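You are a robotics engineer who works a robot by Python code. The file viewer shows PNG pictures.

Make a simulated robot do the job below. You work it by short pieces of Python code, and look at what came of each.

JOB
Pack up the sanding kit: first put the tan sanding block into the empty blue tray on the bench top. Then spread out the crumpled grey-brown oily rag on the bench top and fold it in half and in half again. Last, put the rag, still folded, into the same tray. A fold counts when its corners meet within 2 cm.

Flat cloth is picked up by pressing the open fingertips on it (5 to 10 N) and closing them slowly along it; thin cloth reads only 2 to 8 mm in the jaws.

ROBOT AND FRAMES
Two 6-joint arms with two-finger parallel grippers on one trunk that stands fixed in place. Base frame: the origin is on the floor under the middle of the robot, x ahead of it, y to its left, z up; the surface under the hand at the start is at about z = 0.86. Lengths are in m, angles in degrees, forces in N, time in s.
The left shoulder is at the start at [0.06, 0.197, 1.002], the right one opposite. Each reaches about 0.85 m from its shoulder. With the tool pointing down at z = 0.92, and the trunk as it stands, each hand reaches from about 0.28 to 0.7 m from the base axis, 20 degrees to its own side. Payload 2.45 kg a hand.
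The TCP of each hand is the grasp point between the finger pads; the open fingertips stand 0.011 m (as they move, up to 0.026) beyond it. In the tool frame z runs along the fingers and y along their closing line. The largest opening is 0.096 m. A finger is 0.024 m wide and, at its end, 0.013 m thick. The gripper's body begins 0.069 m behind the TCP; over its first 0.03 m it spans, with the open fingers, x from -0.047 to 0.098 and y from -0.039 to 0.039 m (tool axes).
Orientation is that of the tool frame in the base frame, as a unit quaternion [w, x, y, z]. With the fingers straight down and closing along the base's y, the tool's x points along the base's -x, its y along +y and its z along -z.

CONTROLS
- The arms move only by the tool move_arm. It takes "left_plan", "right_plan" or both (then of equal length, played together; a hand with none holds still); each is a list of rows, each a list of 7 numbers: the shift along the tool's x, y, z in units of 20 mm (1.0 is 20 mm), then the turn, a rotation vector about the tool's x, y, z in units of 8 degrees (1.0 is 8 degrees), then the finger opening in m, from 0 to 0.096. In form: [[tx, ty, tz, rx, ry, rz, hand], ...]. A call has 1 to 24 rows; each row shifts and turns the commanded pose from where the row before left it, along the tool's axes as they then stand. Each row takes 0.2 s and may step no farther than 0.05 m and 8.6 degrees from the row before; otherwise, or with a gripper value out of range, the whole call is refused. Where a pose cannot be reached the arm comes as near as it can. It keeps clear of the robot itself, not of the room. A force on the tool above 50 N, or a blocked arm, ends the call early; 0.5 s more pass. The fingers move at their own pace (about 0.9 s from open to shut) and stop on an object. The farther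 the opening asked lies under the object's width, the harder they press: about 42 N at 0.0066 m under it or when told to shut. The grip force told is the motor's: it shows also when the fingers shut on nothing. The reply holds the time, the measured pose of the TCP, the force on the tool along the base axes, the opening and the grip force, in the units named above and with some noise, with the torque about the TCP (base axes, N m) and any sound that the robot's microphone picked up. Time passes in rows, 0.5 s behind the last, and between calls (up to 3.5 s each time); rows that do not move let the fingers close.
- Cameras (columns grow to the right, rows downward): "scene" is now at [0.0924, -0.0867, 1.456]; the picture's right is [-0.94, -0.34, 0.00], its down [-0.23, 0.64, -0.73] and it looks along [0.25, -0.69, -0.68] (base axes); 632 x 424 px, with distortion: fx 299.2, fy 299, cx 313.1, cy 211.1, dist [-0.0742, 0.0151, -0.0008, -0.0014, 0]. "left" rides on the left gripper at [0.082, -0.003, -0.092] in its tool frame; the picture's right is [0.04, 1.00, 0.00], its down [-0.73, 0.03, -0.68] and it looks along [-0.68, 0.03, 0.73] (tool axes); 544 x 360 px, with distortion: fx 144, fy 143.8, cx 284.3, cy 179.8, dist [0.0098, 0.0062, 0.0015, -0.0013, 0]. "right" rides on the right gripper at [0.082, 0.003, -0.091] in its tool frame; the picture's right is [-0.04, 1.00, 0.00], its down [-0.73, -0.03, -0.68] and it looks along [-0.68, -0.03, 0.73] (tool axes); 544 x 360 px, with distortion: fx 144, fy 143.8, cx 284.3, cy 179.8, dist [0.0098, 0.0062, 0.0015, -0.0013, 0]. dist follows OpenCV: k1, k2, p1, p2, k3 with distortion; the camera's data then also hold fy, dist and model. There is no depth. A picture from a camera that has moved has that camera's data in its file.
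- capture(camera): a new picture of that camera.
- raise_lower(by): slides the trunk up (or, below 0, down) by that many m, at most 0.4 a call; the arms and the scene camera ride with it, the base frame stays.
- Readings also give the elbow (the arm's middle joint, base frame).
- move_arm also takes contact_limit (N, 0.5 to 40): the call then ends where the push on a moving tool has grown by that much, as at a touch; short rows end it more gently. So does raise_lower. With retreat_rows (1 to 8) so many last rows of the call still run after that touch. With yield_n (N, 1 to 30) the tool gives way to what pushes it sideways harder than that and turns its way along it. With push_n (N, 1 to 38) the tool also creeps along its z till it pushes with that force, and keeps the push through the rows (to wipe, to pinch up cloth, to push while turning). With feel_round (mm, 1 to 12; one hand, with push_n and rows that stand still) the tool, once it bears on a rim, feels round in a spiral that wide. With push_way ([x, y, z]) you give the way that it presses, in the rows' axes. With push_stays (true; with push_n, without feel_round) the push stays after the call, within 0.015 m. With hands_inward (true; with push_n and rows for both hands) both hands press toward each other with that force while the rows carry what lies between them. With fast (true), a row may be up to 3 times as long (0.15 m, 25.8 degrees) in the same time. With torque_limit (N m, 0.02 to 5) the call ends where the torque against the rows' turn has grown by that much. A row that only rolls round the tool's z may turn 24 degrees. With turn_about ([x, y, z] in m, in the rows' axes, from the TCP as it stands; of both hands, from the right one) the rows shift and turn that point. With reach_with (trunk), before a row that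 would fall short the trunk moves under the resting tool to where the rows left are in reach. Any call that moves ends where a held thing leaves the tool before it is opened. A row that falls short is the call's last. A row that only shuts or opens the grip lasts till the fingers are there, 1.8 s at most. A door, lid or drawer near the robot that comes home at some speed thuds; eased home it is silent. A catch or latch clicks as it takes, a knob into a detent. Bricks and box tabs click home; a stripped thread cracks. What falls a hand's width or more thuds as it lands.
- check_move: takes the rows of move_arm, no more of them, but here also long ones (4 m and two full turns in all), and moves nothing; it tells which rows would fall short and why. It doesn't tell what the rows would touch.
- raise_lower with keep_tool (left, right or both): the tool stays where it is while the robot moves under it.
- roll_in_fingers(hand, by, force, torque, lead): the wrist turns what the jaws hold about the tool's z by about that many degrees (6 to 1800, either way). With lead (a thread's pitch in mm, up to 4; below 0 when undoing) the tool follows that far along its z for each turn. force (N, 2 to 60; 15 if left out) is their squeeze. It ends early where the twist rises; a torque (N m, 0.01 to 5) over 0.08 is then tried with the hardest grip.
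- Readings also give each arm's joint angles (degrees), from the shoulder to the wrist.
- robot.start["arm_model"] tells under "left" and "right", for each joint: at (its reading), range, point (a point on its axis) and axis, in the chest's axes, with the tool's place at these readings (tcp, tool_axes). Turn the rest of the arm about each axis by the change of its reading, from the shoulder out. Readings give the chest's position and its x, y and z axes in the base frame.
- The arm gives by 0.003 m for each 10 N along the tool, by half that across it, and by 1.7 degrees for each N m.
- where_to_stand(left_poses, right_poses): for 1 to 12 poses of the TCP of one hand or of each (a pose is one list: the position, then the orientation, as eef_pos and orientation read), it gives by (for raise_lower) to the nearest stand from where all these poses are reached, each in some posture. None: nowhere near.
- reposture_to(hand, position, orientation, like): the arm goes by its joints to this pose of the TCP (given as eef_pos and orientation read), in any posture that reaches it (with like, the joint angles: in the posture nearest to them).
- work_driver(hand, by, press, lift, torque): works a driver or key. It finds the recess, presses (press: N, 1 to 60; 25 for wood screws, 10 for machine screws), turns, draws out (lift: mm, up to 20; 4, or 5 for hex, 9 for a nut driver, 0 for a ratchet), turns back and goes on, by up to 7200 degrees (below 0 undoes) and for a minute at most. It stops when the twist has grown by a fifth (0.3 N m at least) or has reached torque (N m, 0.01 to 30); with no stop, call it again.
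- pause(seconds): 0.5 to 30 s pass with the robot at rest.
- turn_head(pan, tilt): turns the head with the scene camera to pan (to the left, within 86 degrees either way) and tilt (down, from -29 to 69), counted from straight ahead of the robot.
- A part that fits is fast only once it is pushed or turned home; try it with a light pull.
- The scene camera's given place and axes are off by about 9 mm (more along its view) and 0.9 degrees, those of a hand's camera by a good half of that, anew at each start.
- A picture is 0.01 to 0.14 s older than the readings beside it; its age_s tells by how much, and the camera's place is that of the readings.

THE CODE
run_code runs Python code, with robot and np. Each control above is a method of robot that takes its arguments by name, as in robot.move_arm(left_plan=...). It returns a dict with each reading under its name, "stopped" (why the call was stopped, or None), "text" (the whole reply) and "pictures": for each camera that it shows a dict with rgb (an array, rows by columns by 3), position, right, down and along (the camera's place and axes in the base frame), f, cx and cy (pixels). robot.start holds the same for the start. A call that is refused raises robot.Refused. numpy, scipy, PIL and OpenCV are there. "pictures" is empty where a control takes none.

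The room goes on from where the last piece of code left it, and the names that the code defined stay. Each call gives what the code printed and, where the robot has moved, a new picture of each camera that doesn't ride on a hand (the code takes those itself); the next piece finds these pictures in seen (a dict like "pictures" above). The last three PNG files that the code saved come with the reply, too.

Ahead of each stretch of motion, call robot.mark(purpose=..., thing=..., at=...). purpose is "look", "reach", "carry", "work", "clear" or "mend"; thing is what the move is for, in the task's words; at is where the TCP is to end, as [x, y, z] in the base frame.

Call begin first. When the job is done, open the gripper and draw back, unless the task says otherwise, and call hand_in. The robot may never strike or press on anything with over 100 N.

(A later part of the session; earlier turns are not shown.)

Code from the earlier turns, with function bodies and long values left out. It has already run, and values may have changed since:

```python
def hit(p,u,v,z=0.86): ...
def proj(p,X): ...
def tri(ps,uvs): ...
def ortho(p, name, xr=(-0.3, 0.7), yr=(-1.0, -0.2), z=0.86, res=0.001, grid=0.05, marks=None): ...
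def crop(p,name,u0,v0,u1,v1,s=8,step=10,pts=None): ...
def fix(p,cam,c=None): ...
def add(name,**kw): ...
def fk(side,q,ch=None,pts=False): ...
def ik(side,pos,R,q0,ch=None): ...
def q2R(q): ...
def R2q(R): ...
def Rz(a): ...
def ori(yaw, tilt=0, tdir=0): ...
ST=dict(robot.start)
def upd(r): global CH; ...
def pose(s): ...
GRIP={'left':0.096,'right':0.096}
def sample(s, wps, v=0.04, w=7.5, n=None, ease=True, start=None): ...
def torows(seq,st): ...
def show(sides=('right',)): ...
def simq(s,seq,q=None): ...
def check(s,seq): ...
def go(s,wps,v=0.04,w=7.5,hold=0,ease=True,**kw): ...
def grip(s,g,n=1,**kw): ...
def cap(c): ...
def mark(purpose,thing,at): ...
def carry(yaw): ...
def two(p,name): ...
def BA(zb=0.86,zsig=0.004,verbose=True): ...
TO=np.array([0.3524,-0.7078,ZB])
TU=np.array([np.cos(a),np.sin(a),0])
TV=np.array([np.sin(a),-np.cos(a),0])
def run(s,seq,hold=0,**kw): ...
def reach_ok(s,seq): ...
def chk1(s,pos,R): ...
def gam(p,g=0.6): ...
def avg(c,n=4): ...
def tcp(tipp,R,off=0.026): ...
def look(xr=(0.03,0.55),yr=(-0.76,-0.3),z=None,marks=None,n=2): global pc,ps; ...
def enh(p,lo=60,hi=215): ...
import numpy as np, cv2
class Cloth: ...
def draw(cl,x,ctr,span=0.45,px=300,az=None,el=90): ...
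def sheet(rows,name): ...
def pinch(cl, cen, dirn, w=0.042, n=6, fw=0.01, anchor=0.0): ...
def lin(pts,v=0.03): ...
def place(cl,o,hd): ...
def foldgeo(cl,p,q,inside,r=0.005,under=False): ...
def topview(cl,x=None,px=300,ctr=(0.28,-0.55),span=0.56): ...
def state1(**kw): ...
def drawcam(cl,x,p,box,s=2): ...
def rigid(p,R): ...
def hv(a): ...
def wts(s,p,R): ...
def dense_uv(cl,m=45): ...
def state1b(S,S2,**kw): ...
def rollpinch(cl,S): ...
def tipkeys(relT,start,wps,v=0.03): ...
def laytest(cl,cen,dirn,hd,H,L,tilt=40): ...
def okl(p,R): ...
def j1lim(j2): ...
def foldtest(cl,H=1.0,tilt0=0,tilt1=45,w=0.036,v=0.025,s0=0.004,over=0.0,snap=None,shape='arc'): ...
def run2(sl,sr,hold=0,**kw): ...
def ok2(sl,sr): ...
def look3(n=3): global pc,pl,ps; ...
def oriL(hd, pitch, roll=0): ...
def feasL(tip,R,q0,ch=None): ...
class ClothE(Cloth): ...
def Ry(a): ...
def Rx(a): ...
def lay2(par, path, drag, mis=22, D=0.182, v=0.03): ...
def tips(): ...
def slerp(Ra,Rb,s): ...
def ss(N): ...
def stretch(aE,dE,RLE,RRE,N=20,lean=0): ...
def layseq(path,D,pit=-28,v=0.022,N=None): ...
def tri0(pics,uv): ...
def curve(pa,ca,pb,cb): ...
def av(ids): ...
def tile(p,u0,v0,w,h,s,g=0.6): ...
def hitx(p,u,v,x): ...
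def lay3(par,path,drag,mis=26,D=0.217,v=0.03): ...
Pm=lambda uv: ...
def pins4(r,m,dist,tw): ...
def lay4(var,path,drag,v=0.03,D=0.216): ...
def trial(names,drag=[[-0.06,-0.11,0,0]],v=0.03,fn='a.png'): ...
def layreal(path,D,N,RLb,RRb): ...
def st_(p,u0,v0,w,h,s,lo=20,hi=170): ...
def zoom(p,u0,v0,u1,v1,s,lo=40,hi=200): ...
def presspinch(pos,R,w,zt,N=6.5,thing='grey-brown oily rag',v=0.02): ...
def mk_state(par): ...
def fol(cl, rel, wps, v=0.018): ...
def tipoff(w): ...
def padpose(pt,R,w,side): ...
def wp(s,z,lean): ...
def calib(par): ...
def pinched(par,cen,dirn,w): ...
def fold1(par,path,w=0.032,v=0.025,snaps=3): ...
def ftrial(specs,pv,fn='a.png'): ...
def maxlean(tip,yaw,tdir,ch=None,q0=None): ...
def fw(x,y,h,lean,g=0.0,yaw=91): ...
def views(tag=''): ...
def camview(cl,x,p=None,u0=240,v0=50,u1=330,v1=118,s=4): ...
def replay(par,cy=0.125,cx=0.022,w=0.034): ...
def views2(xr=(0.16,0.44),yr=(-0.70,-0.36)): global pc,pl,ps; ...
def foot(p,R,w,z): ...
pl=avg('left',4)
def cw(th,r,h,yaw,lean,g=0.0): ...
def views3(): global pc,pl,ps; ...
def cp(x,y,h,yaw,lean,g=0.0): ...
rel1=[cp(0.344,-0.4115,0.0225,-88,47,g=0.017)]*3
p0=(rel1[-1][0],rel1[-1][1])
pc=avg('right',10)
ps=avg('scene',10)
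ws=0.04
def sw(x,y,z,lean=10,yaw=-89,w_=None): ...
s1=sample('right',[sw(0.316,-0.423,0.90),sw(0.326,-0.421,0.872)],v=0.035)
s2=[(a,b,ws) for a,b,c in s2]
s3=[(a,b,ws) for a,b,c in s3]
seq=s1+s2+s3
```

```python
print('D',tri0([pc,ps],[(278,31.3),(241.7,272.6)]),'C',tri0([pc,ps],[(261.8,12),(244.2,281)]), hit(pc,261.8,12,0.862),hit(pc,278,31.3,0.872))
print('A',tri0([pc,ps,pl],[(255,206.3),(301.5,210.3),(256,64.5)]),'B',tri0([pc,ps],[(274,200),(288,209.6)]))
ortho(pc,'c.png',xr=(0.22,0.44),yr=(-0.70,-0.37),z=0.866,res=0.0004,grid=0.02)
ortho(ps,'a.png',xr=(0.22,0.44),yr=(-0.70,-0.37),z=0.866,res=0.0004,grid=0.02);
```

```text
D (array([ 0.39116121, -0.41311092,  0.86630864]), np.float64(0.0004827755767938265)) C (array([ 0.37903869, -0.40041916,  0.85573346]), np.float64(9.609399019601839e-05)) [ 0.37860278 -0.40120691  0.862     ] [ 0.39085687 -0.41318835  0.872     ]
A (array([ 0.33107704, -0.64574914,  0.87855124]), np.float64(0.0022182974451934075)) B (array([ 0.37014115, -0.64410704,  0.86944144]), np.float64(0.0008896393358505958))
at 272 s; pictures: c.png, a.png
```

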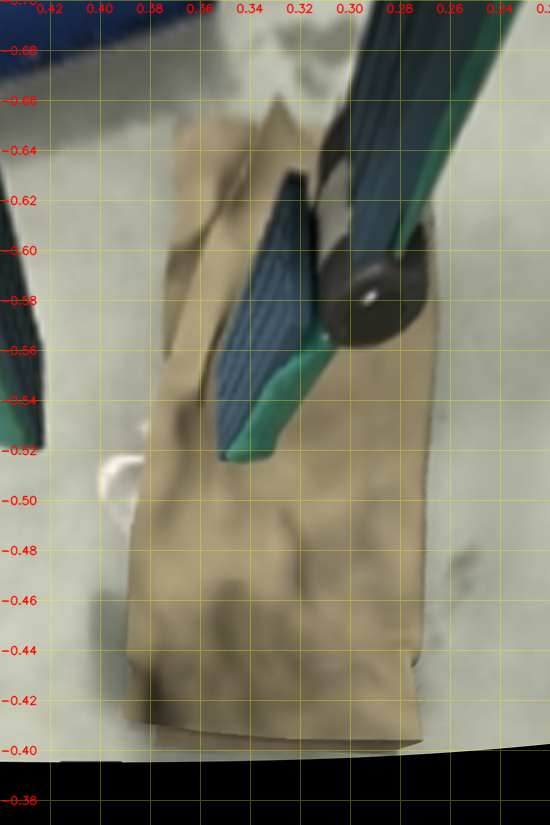

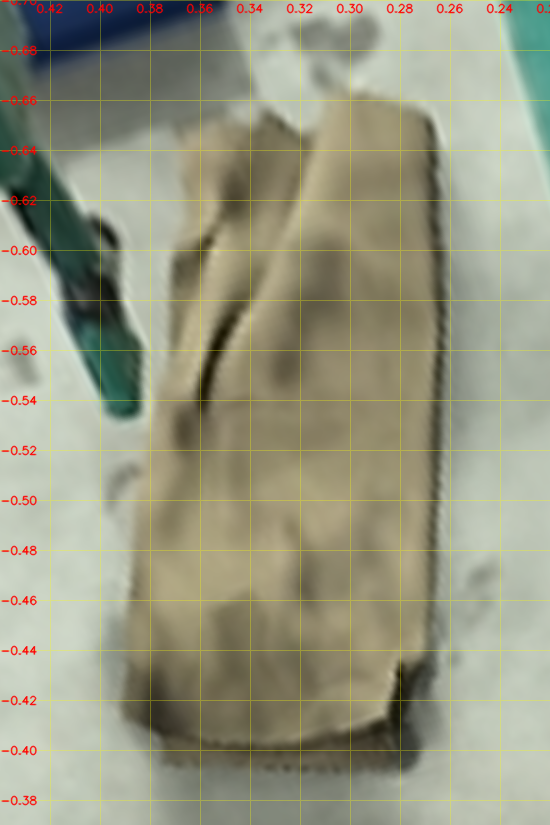

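```python
ws=0.05
mark('work','grey-brown oily rag',sw(0.372,-0.633,0.868,lean=9)[0])
s1=sample('right',[sw(0.332,-0.60,0.925,lean=9),sw(0.326,-0.633,0.893,lean=9),sw(0.331,-0.633,0.879,lean=9),sw(0.337,-0.633,0.8705,lean=9)],v=0.028)
print(len(s1),reach_ok('right',s1))
r=run('right',s1)
views3(); crop(gam(pc,0.7),'c.png',190,80,350,220,s=7,step=10)
```

```text
9 True
right p [ 0.3578 -0.6342  0.8933] z [ 0.15  0.01 -0.99] y [0.99 0.02 0.15] F [0.8, 0.2, 1.2] w 0.0498 gf 0.1 q [54.8, 24.4, 0.0, 79.5, -4.6, 54.9, 34.2]
t 274.9 stopped None chest z 1.0007 ["right joints allow a turn about the tool's z of: [130.0, -200.0]"]
at 275 s; pictures: scene, b.png, a.png, c.png
```

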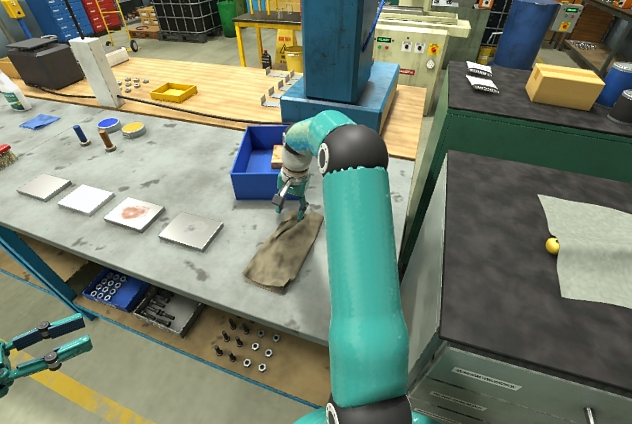

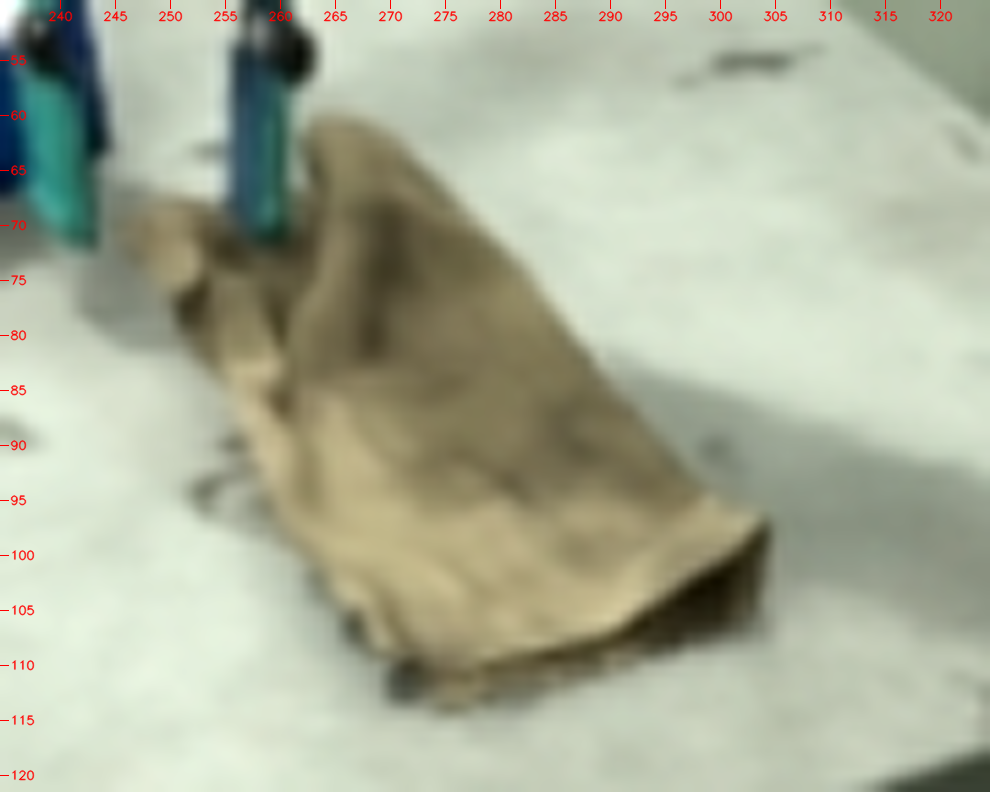

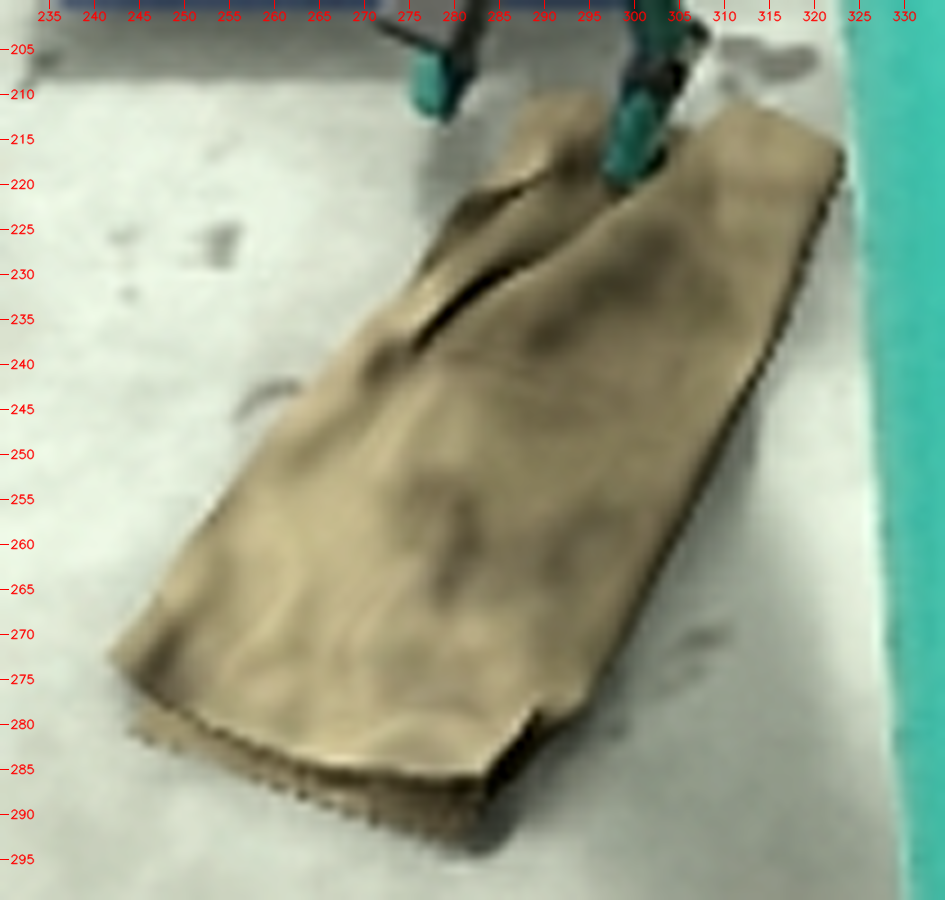

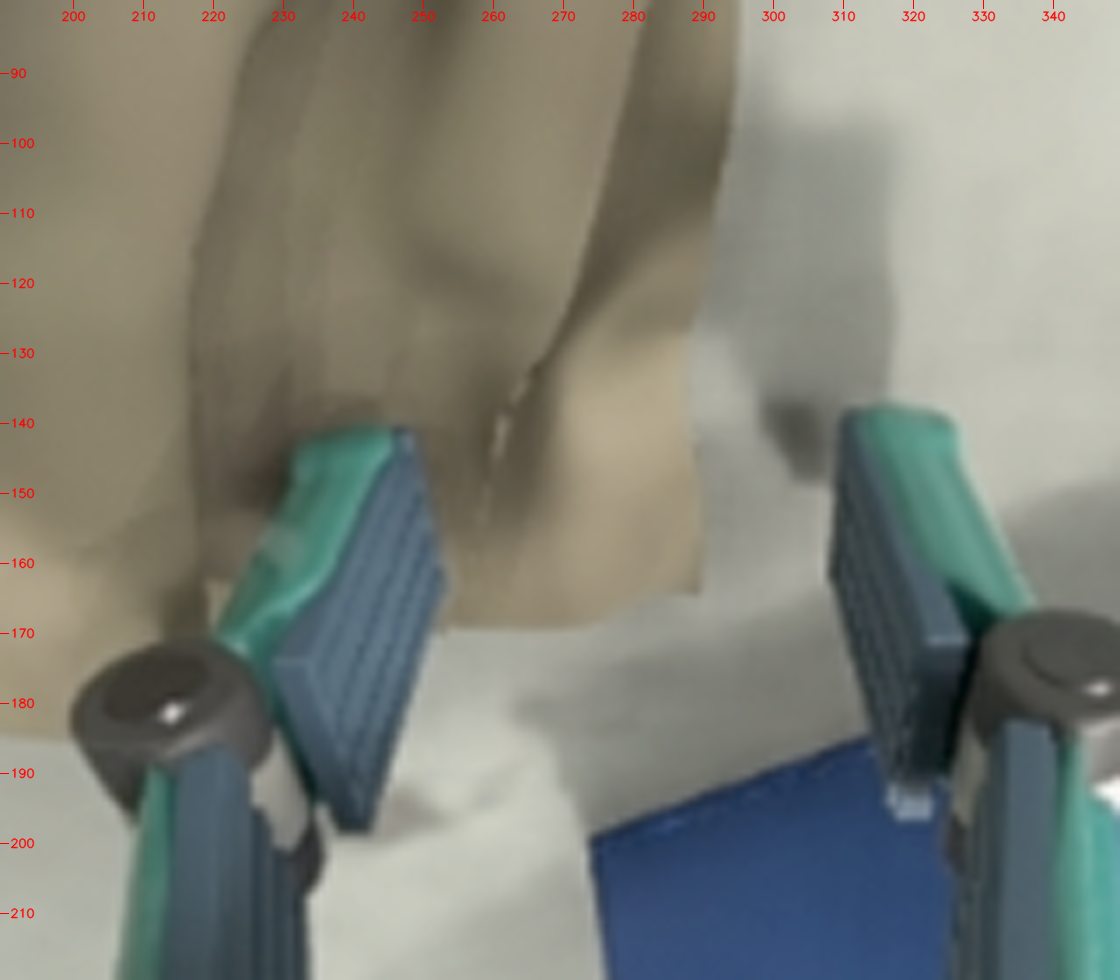

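```python
p,R=pose('right')
seq=[(p,R,ws)]*2+[(p+np.array([0.005*i,0,0]),R,ws) for i in (1,2,3)]
r=run('right',seq,push_n=2)
views3(); crop(gam(pc,0.7),'c.png',190,80,350,220,s=7,step=10)
```

```text
right p [ 0.3725 -0.6348  0.8916] z [ 0.15  0.   -0.99] y [0.99 0.02 0.15] F [-0.7, 0.0, 1.3] w 0.0498 gf 0.4 q [53.3, 26.3, 0.0, 77.0, -5.3, 55.7, 35.9]
t 276.3 stopped None chest z 1.0007 ["right joints allow a turn about the tool's z of: [130.0, -200.0]"]
at 276 s; pictures: scene, b.png, a.png, c.png
```

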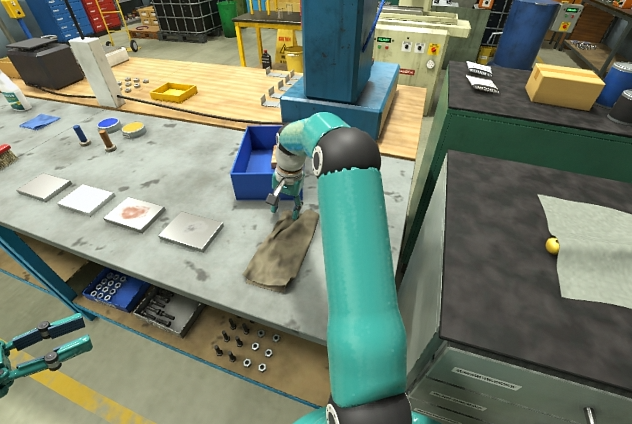

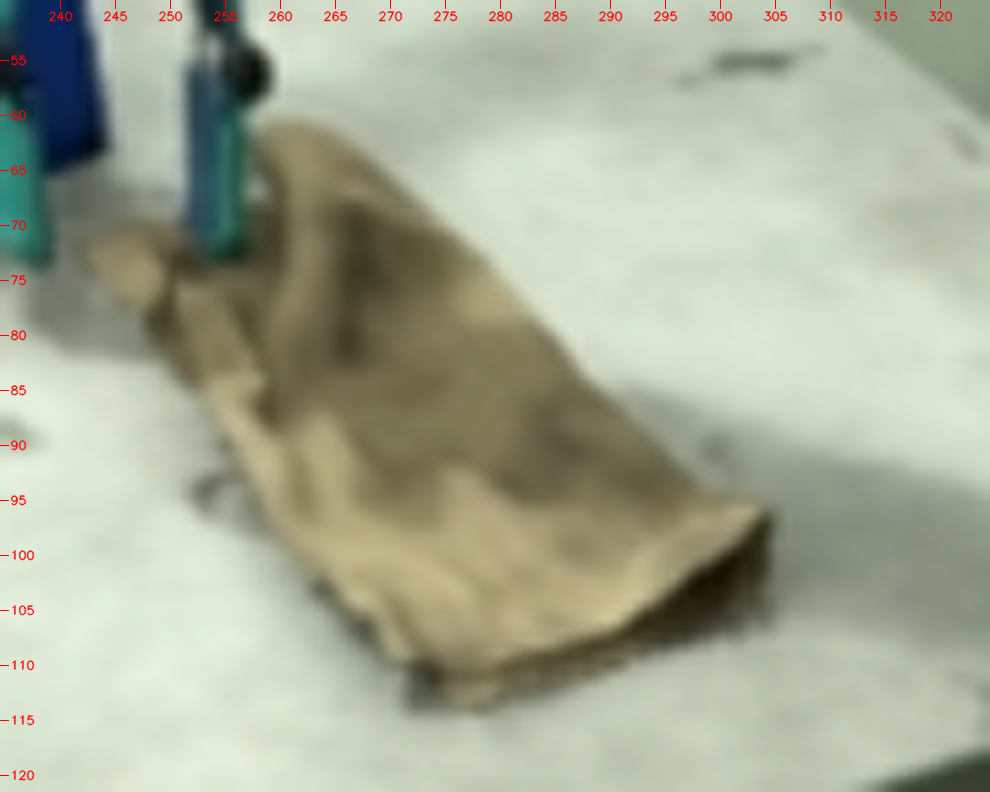

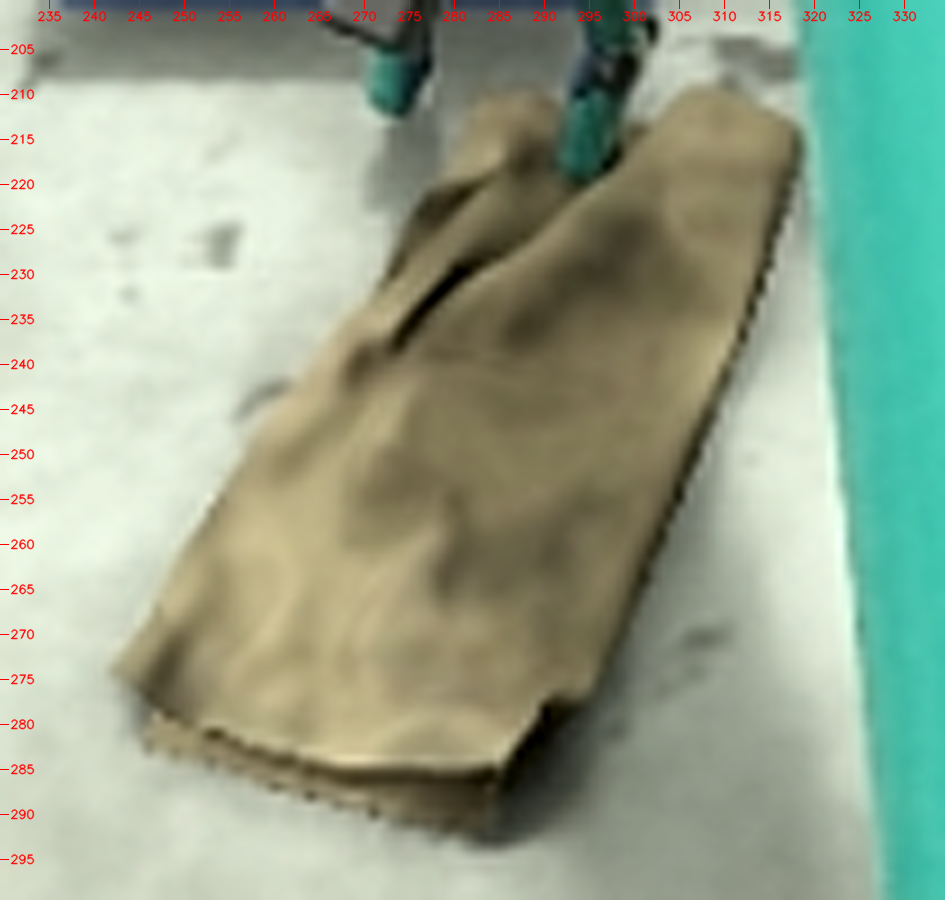

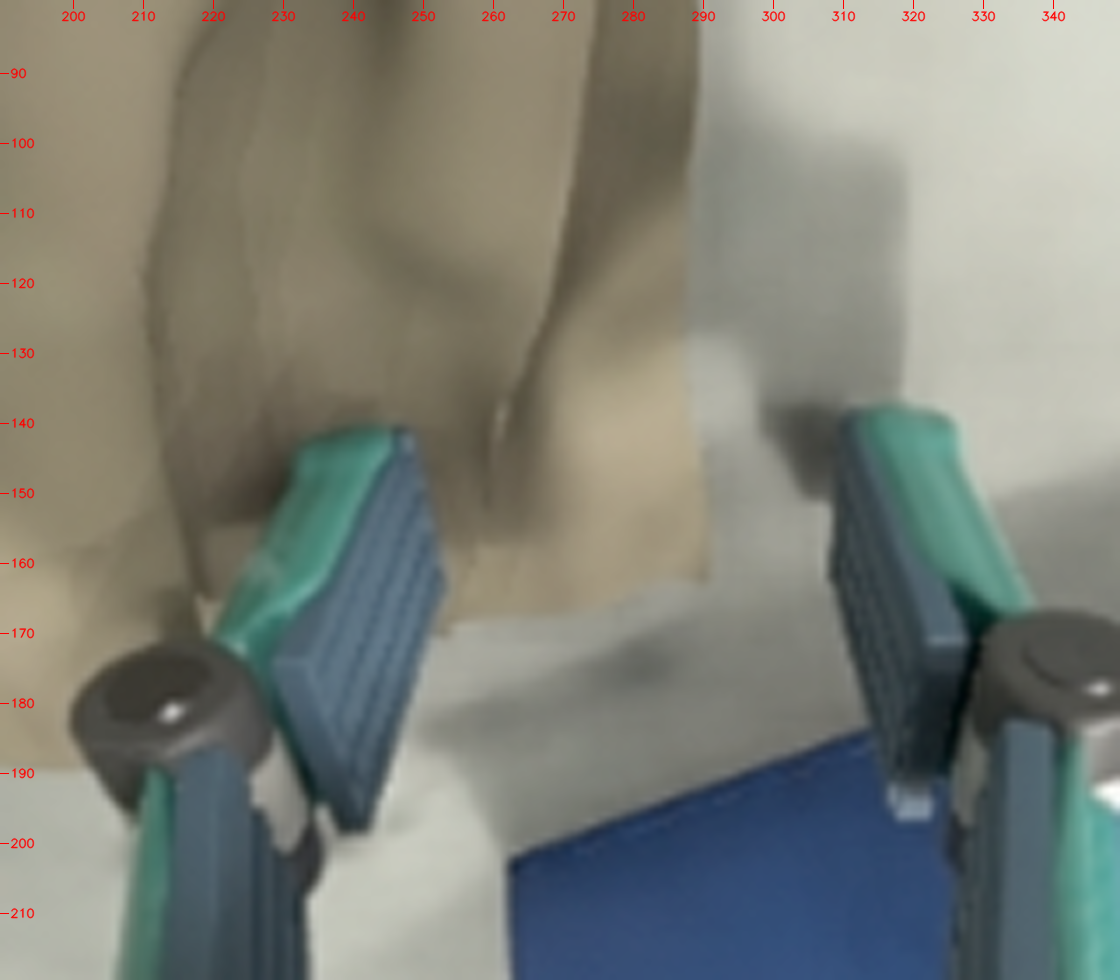

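```python
mark('reach','grey-brown oily rag',[0.36,-0.634,0.893])
p,R=pose('right')
seq=sample('right',[(p+[0,0,0.012],R,ws),cp(0.368,-0.634,0.034,-88,18,g=0.018)],v=0.014,w=6)
print(len(seq),reach_ok('right',seq))
r=run('right',seq,hold=1)
views3(); crop(gam(pc,0.7),'c.png',210,90,350,220,s=8,step=10)
```

```text
7 True
right p [ 0.3757 -0.6341  0.9189] z [-0.31 -0.01 -0.95] y [ 0.95  0.03 -0.31] F [0.5, -0.3, 0.5] w 0.0176 gf 0.0 q [43.4, 40.1, 0.0, 49.7, -27.3, 89.7, 48.2]
t 278.7 stopped None chest z 1.0007 ["right joints allow a turn about the tool's z of: [120.0, -220.0]"]
at 279 s; pictures: scene, b.png, a.png, c.png
```

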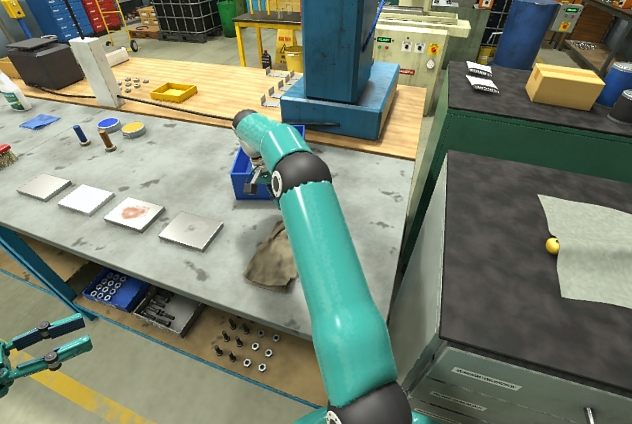

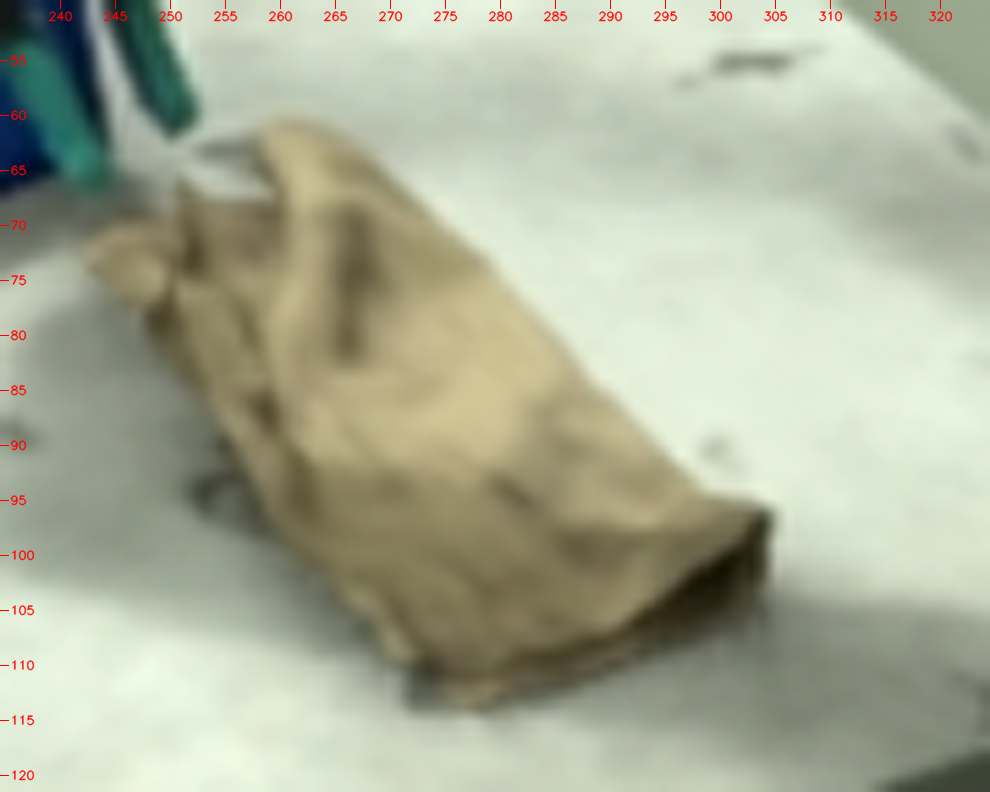

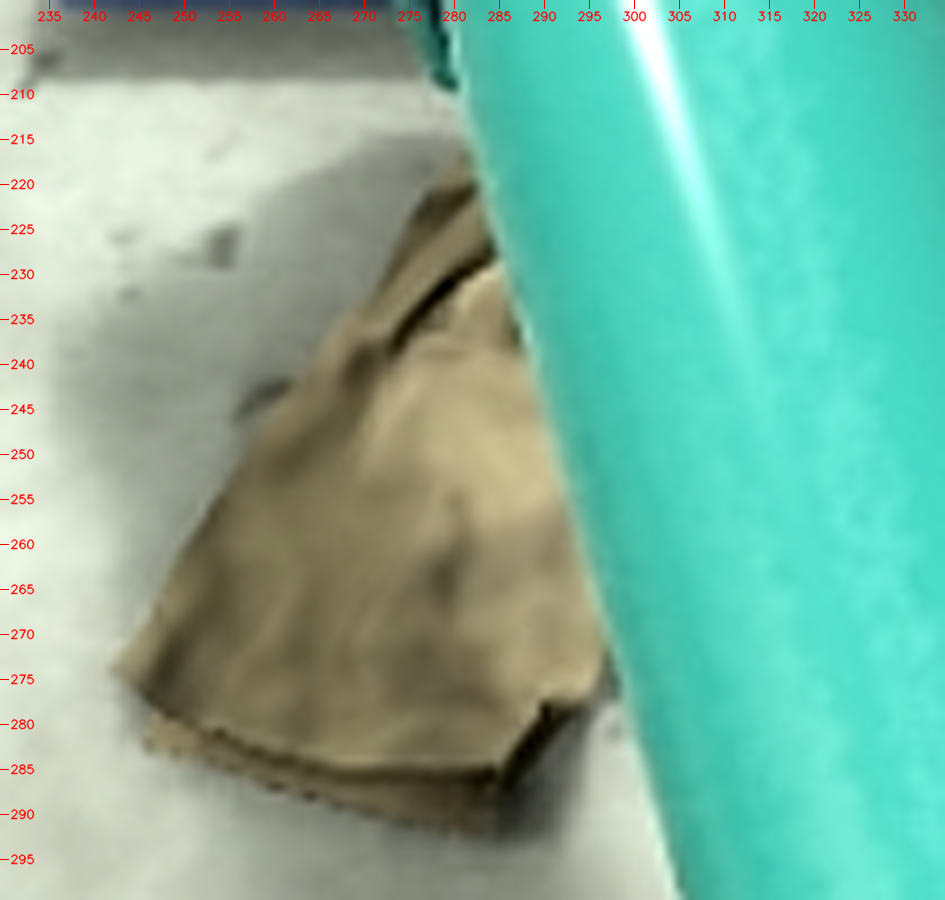

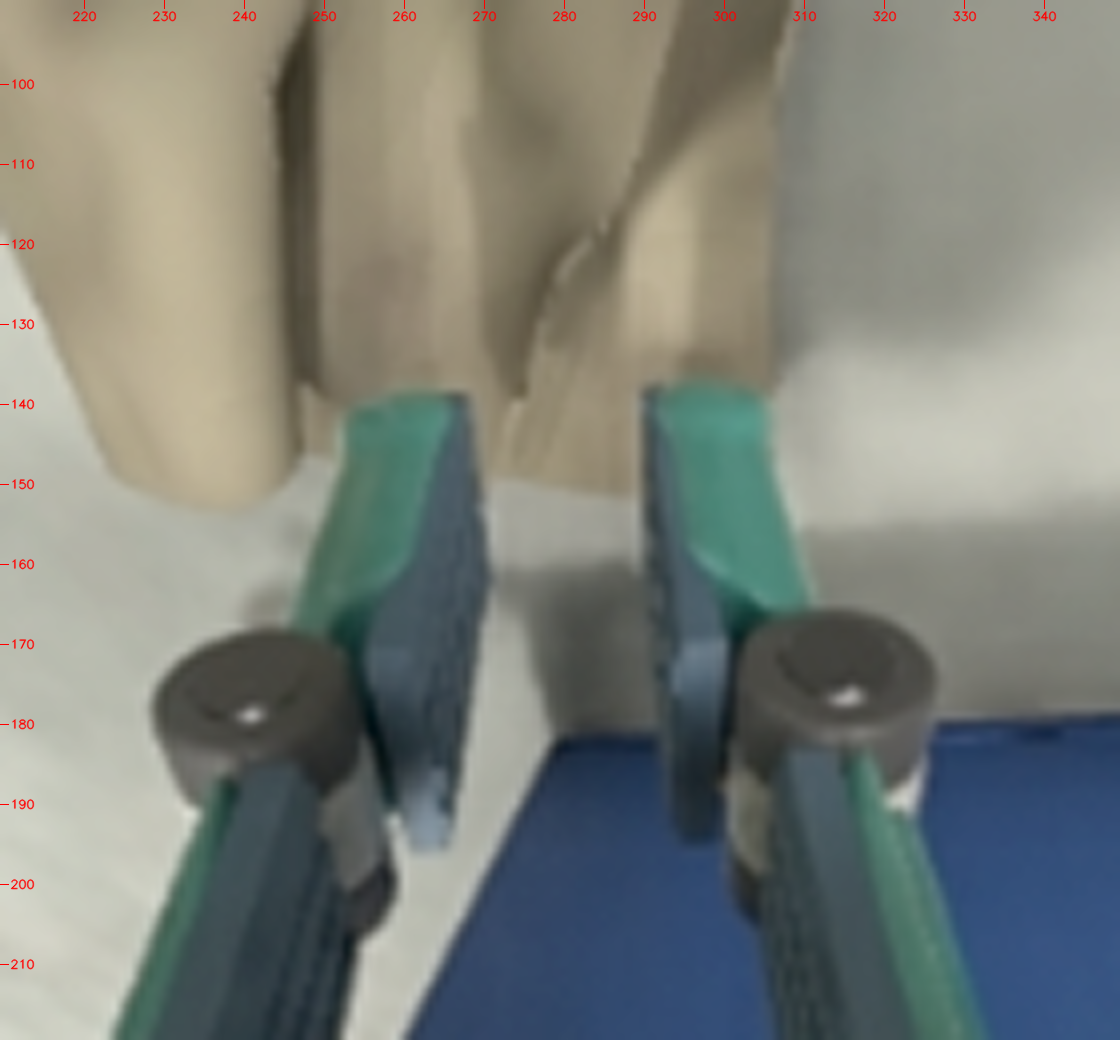

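```python
print('A',tri0([pc,pl],[(272.5,148),(251,66)]))
for uv in [(272.5,148),(277,128),(281,121),(287,115),(293,97)]: print(uv,hit(pc,*uv,0.876).round(4),hit(pc,*uv,0.87).round(4))
print('front',hit(pc,306,130,0.864).round(4),hit(pc,309,95,0.864).round(4),'far edge',hit(pc,280,150.5,0.863).round(4))
def trayclear(p,R):
    # least distance of the gripper body's box from the tray's near wall (up to its rim)
    pts=[p+R@np.array([x,y,z]) for x in (-0.047,-0.02,0.02,0.098) for y in np.linspace(-0.039,0.039,5) for z in (-0.069,-0.085,-0.1)]
    d=[]
    for X in pts:
        a=(X[:2]-TO[:2])@TU[:2]; b=(X[:2]-TO[:2])@TV[:2]
        d.append(np.linalg.norm([max(0,-a,a-0.198),max(0,-b),max(0,X[2]-0.955)]))
    return round(min(d),4)
print(trayclear(*pose('right')),[trayclear(*cp(x,-0.631,h,-88,l)[:2]) for x,h,l in [(0.355,0.008,5),(0.372,0.014,3),(0.388,0.012,0)]])
```

```text
A (array([ 0.35277908, -0.64202835,  0.88002732]), np.float64(0.0015962926343191903))
(272.5, 148) [ 0.3528 -0.6446  0.876 ] [ 0.3502 -0.6485  0.87  ]
(277, 128) [ 0.3588 -0.6225  0.876 ] [ 0.3565 -0.6253  0.87  ]
(281, 121) [ 0.3629 -0.6157  0.876 ] [ 0.3608 -0.6181  0.87  ]
(287, 115) [ 0.3684 -0.61    0.876 ] [ 0.3666 -0.6122  0.87  ]
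(293, 97) [ 0.3732 -0.5961  0.876 ] [ 0.3717 -0.5976  0.87  ]
front [ 0.3839 -0.6265  0.864 ] [ 0.3836 -0.5968  0.864 ] far edge [ 0.3563 -0.6547  0.863 ]
0.0176 [np.float64(0.0142), np.float64(0.0152), np.float64(0.0135)]
at 279 s; pictures: none, as the robot has not moved
```

```python
seq=sample('right',[cp(0.359,-0.633,0.020,-92,9,g=0.018),cp(0.3555,-0.633,0.008,-93,4,g=0.018)],v=0.014,w=6)
mark('reach','grey-brown oily rag',seq[-1][0])
r=run('right',seq,hold=1)
pc=avg('right',3); crop(gam(pc,0.7),'a.png',220,90,340,200,s=8,step=10)
```

```text
right p [ 0.3582 -0.6321  0.8953] z [-0.06  0.   -1.  ] y [ 1.   -0.05 -0.06] F [-0.2, 0.0, 0.9] w 0.0176 gf 0.1 q [50.0, 29.7, 0.0, 70.5, -16.6, 67.6, 48.1]
t 280.2 stopped None chest z 1.0007 ["right joints allow a turn about the tool's z of: [120.0, -220.0]"]
at 280 s; pictures: scene, a.png
```

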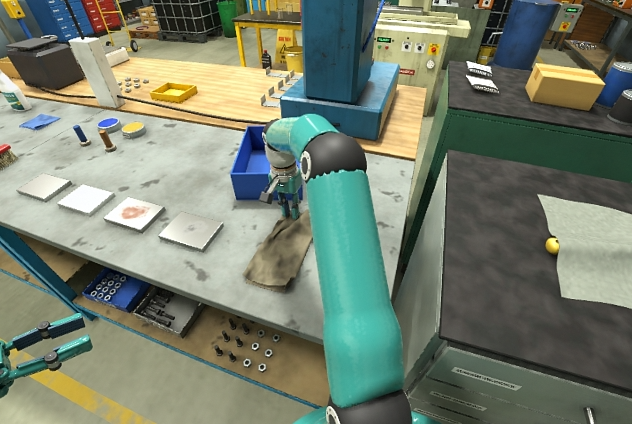

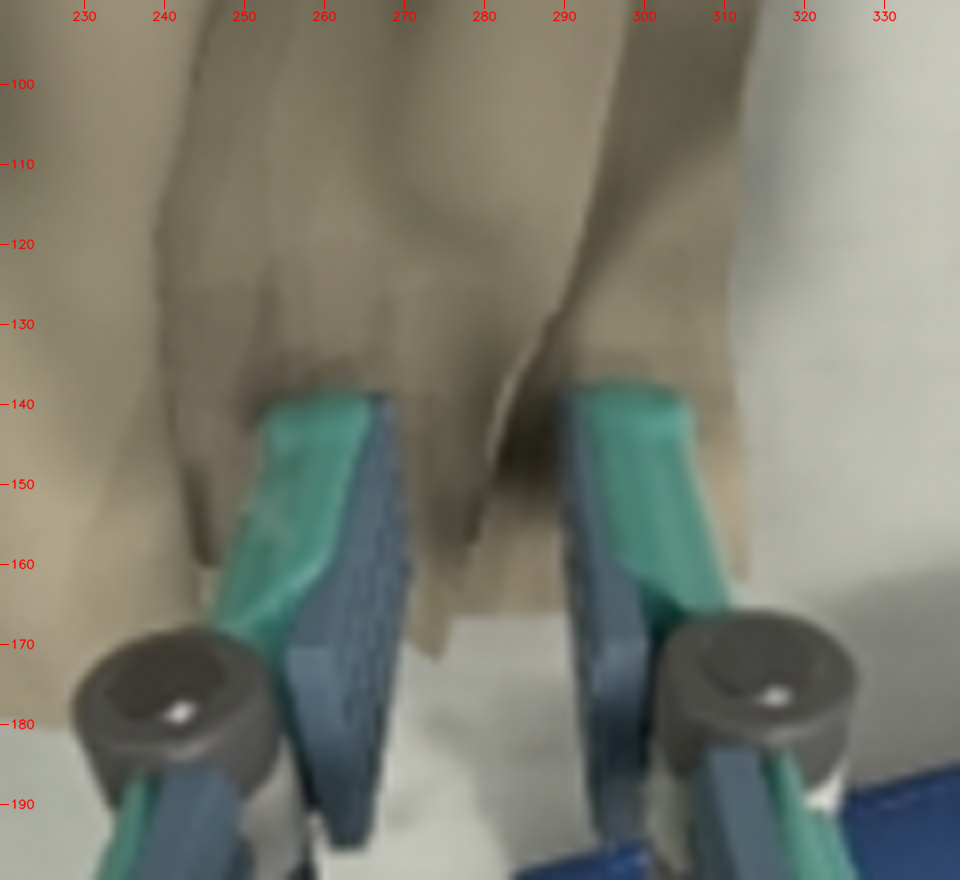

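```python
r=grip('right',0.0)
pc=avg('right',3); crop(gam(pc,0.7),'a.png',220,90,340,200,s=8,step=10)
print(ST['right_gripper_width'])
```

```text
right p [ 0.3587 -0.6318  0.8948] z [-0.06  0.01 -1.  ] y [ 1.   -0.05 -0.06] F [0.3, 0.0, -0.7] w 0.0 gf 33.5 q [49.9, 29.8, 0.0, 70.4, -16.6, 67.7, 48.2]
t 281.6 stopped None chest z 1.0007 ["right joints allow a turn about the tool's z of: [120.0, -220.0]"]
0.0
at 282 s; pictures: scene, a.png
```

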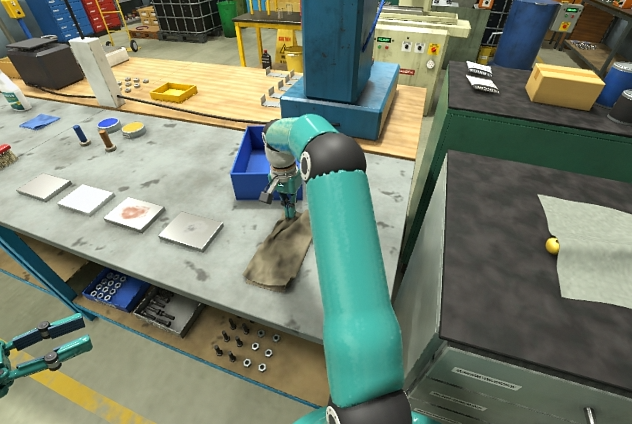

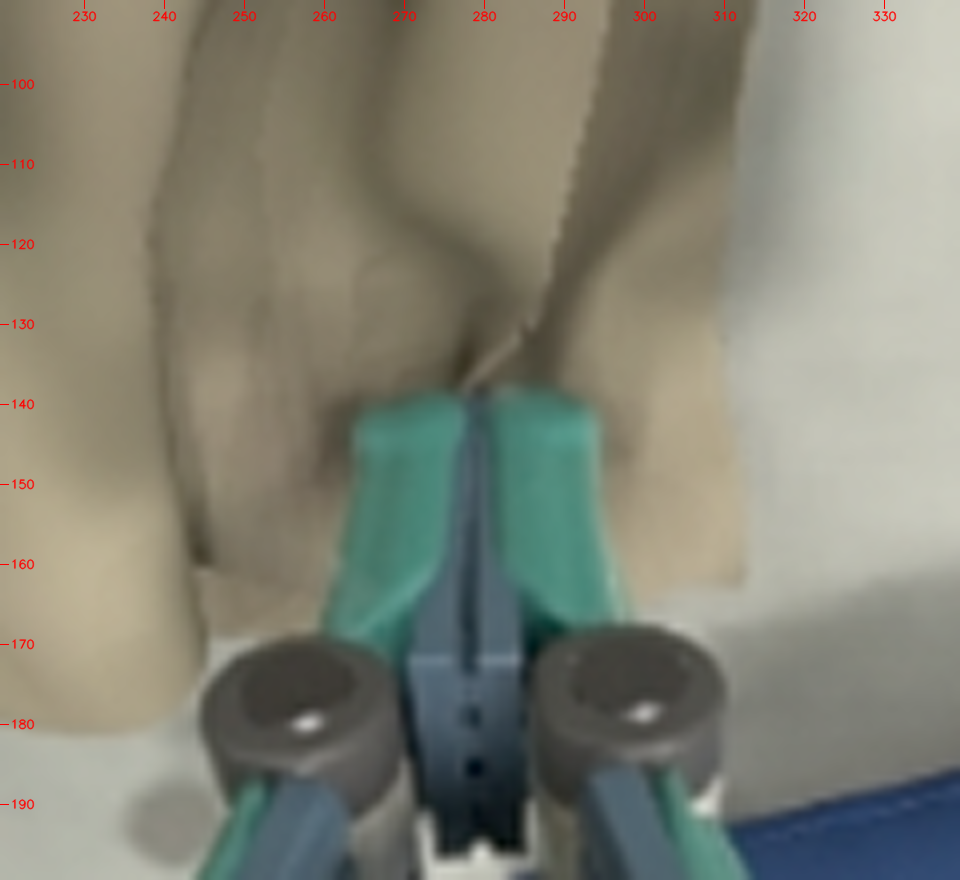

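```python
seq=sample('right',[cp(0.369,-0.6325,0.012,-90,3),cp(0.383,-0.633,0.012,-86,1)],v=0.008,w=4)
mark('work','grey-brown oily rag',seq[-1][0]); print([trayclear(*s[:2]) for s in seq])
r=run('right',seq)
views3(); crop(gam(pc,0.7),'c.png',170,40,350,210,s=6,step=10)
```

```text
[np.float64(0.0122), np.float64(0.0128), np.float64(0.0127), np.float64(0.0129), np.float64(0.0129)]
right p [ 0.3817 -0.6329  0.8963] z [-0.02  0.   -1.  ] y [ 1.    0.07 -0.02] F [-0.8, -0.9, 0.1] w 0.0 gf 33.1 q [48.6, 31.7, 0.0, 66.4, -15.1, 68.2, 41.6]
t 283.1 stopped None chest z 1.0007 ["right joints allow a turn about the tool's z of: [130.0, -210.0]"]
at 283 s; pictures: scene, b.png, a.png, c.png
```

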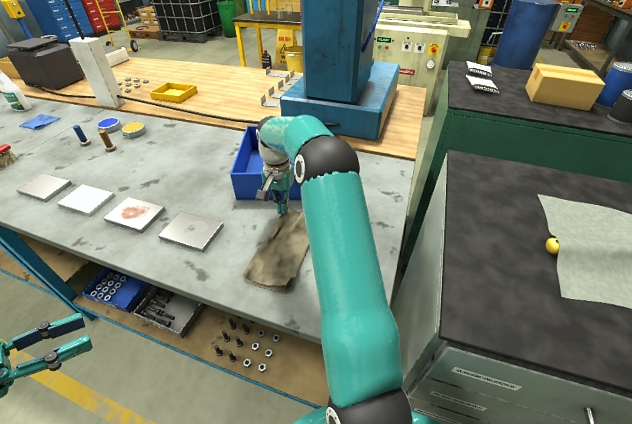

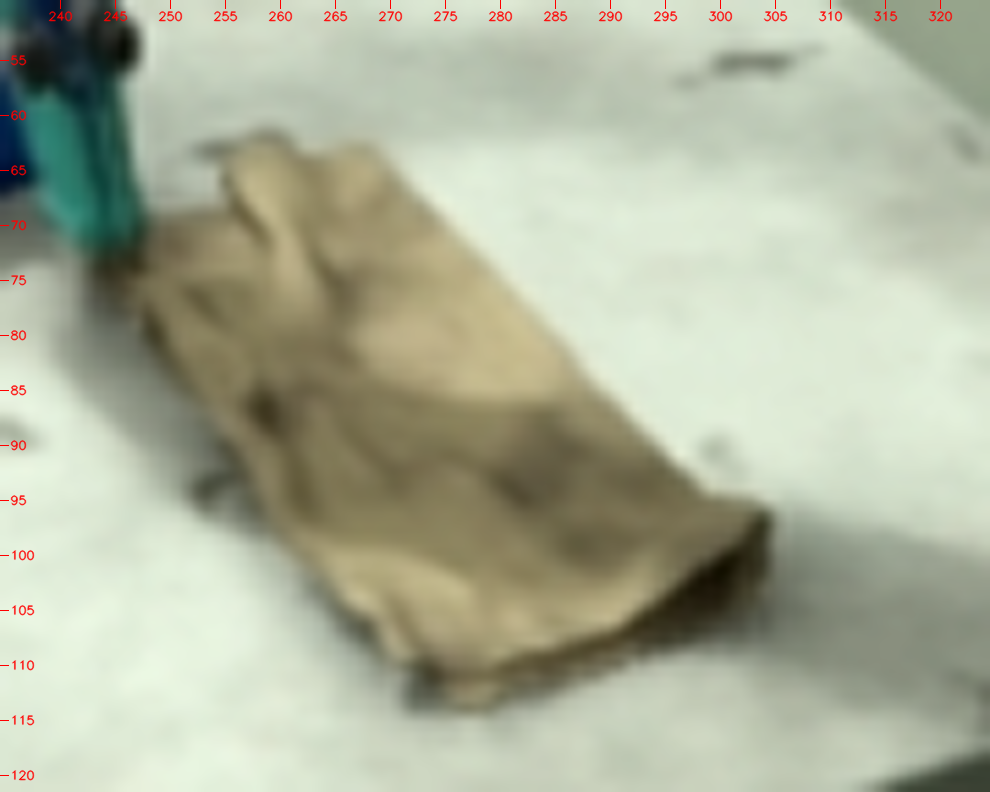

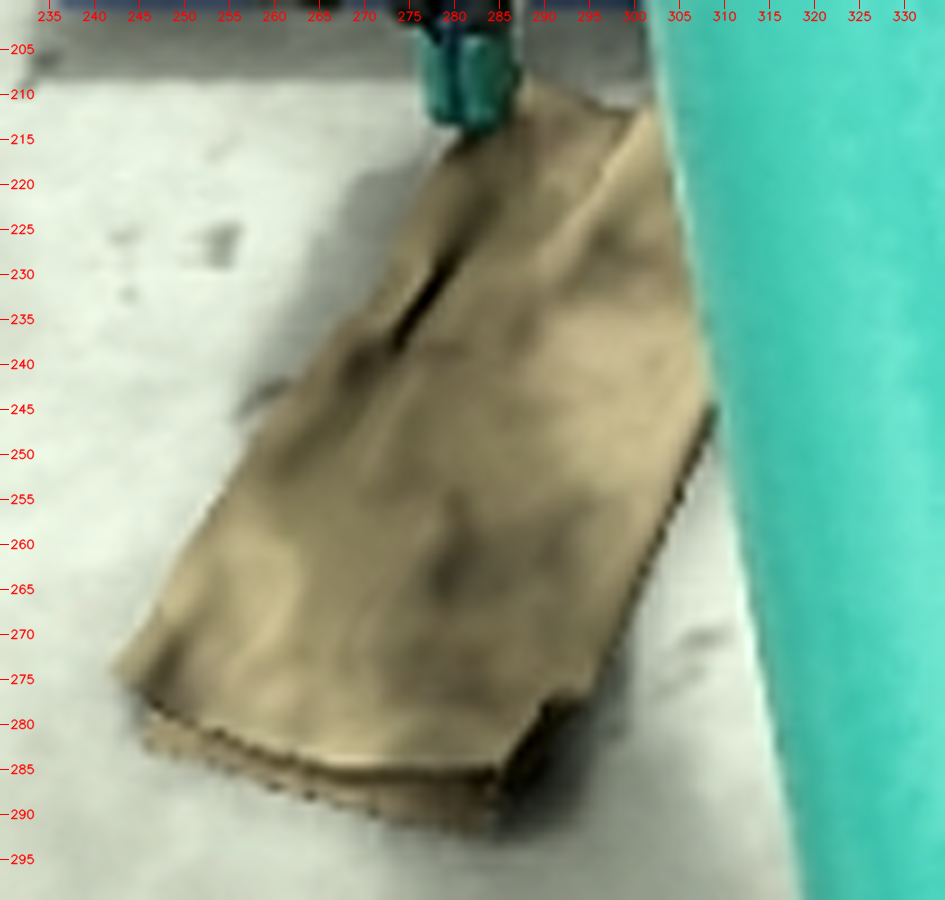

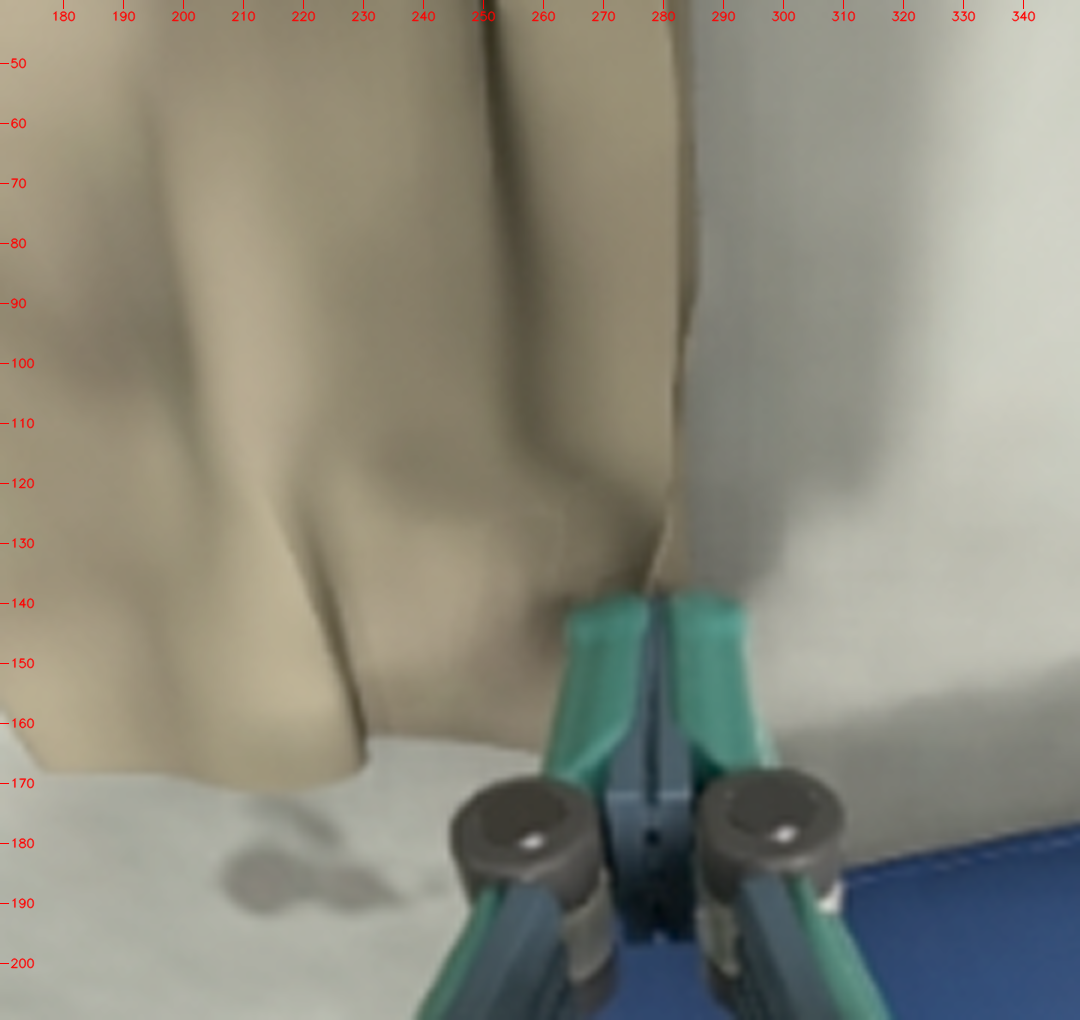

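```python
rel1=[cp(0.383,-0.633,0.011,-86,1,g=0.012)]*2
GRIP['right']=0.012
s3=sample('right',[cp(0.394,-0.632,0.011,-86,-2,g=0.012),cp(0.400,-0.628,0.024,-86,-2,g=0.012),cp(0.385,-0.58,0.07,-87,0,g=0.012),((0.335,-0.45,0.99),ori(-88),0.03)],v=0.035,start=rel1[-1][:2])
seq=rel1+s3; print([trayclear(*s[:2]) for s in seq],reach_ok('right',seq))
mark('clear','grey-brown oily rag',seq[-1][0])
r=run('right',seq)
views3(); crop(gam(pc,0.7),'c.png',190,40,360,230,s=6,step=10)
```

```text
[np.float64(0.012), np.float64(0.012), np.float64(0.0146), np.float64(0.0447), np.float64(0.0757), np.float64(0.1024), np.float64(0.1298), np.float64(0.1587), np.float64(0.1887), np.float64(0.2103), np.float64(0.2197)] True
right p [ 0.3362 -0.4502  0.9912] z [ 0.  0. -1.] y [1.   0.03 0.  ] F [-0.2, 0.4, -0.9] w 0.0302 gf 0.0 q [31.1, 0.3, 0.0, 106.3, -18.9, 63.9, 63.8]
t 286.2 stopped None chest z 1.0007 ["right joints allow a turn about the tool's z of: [100.0, -230.0]"]
at 286 s; pictures: scene, b.png, a.png, c.png
```

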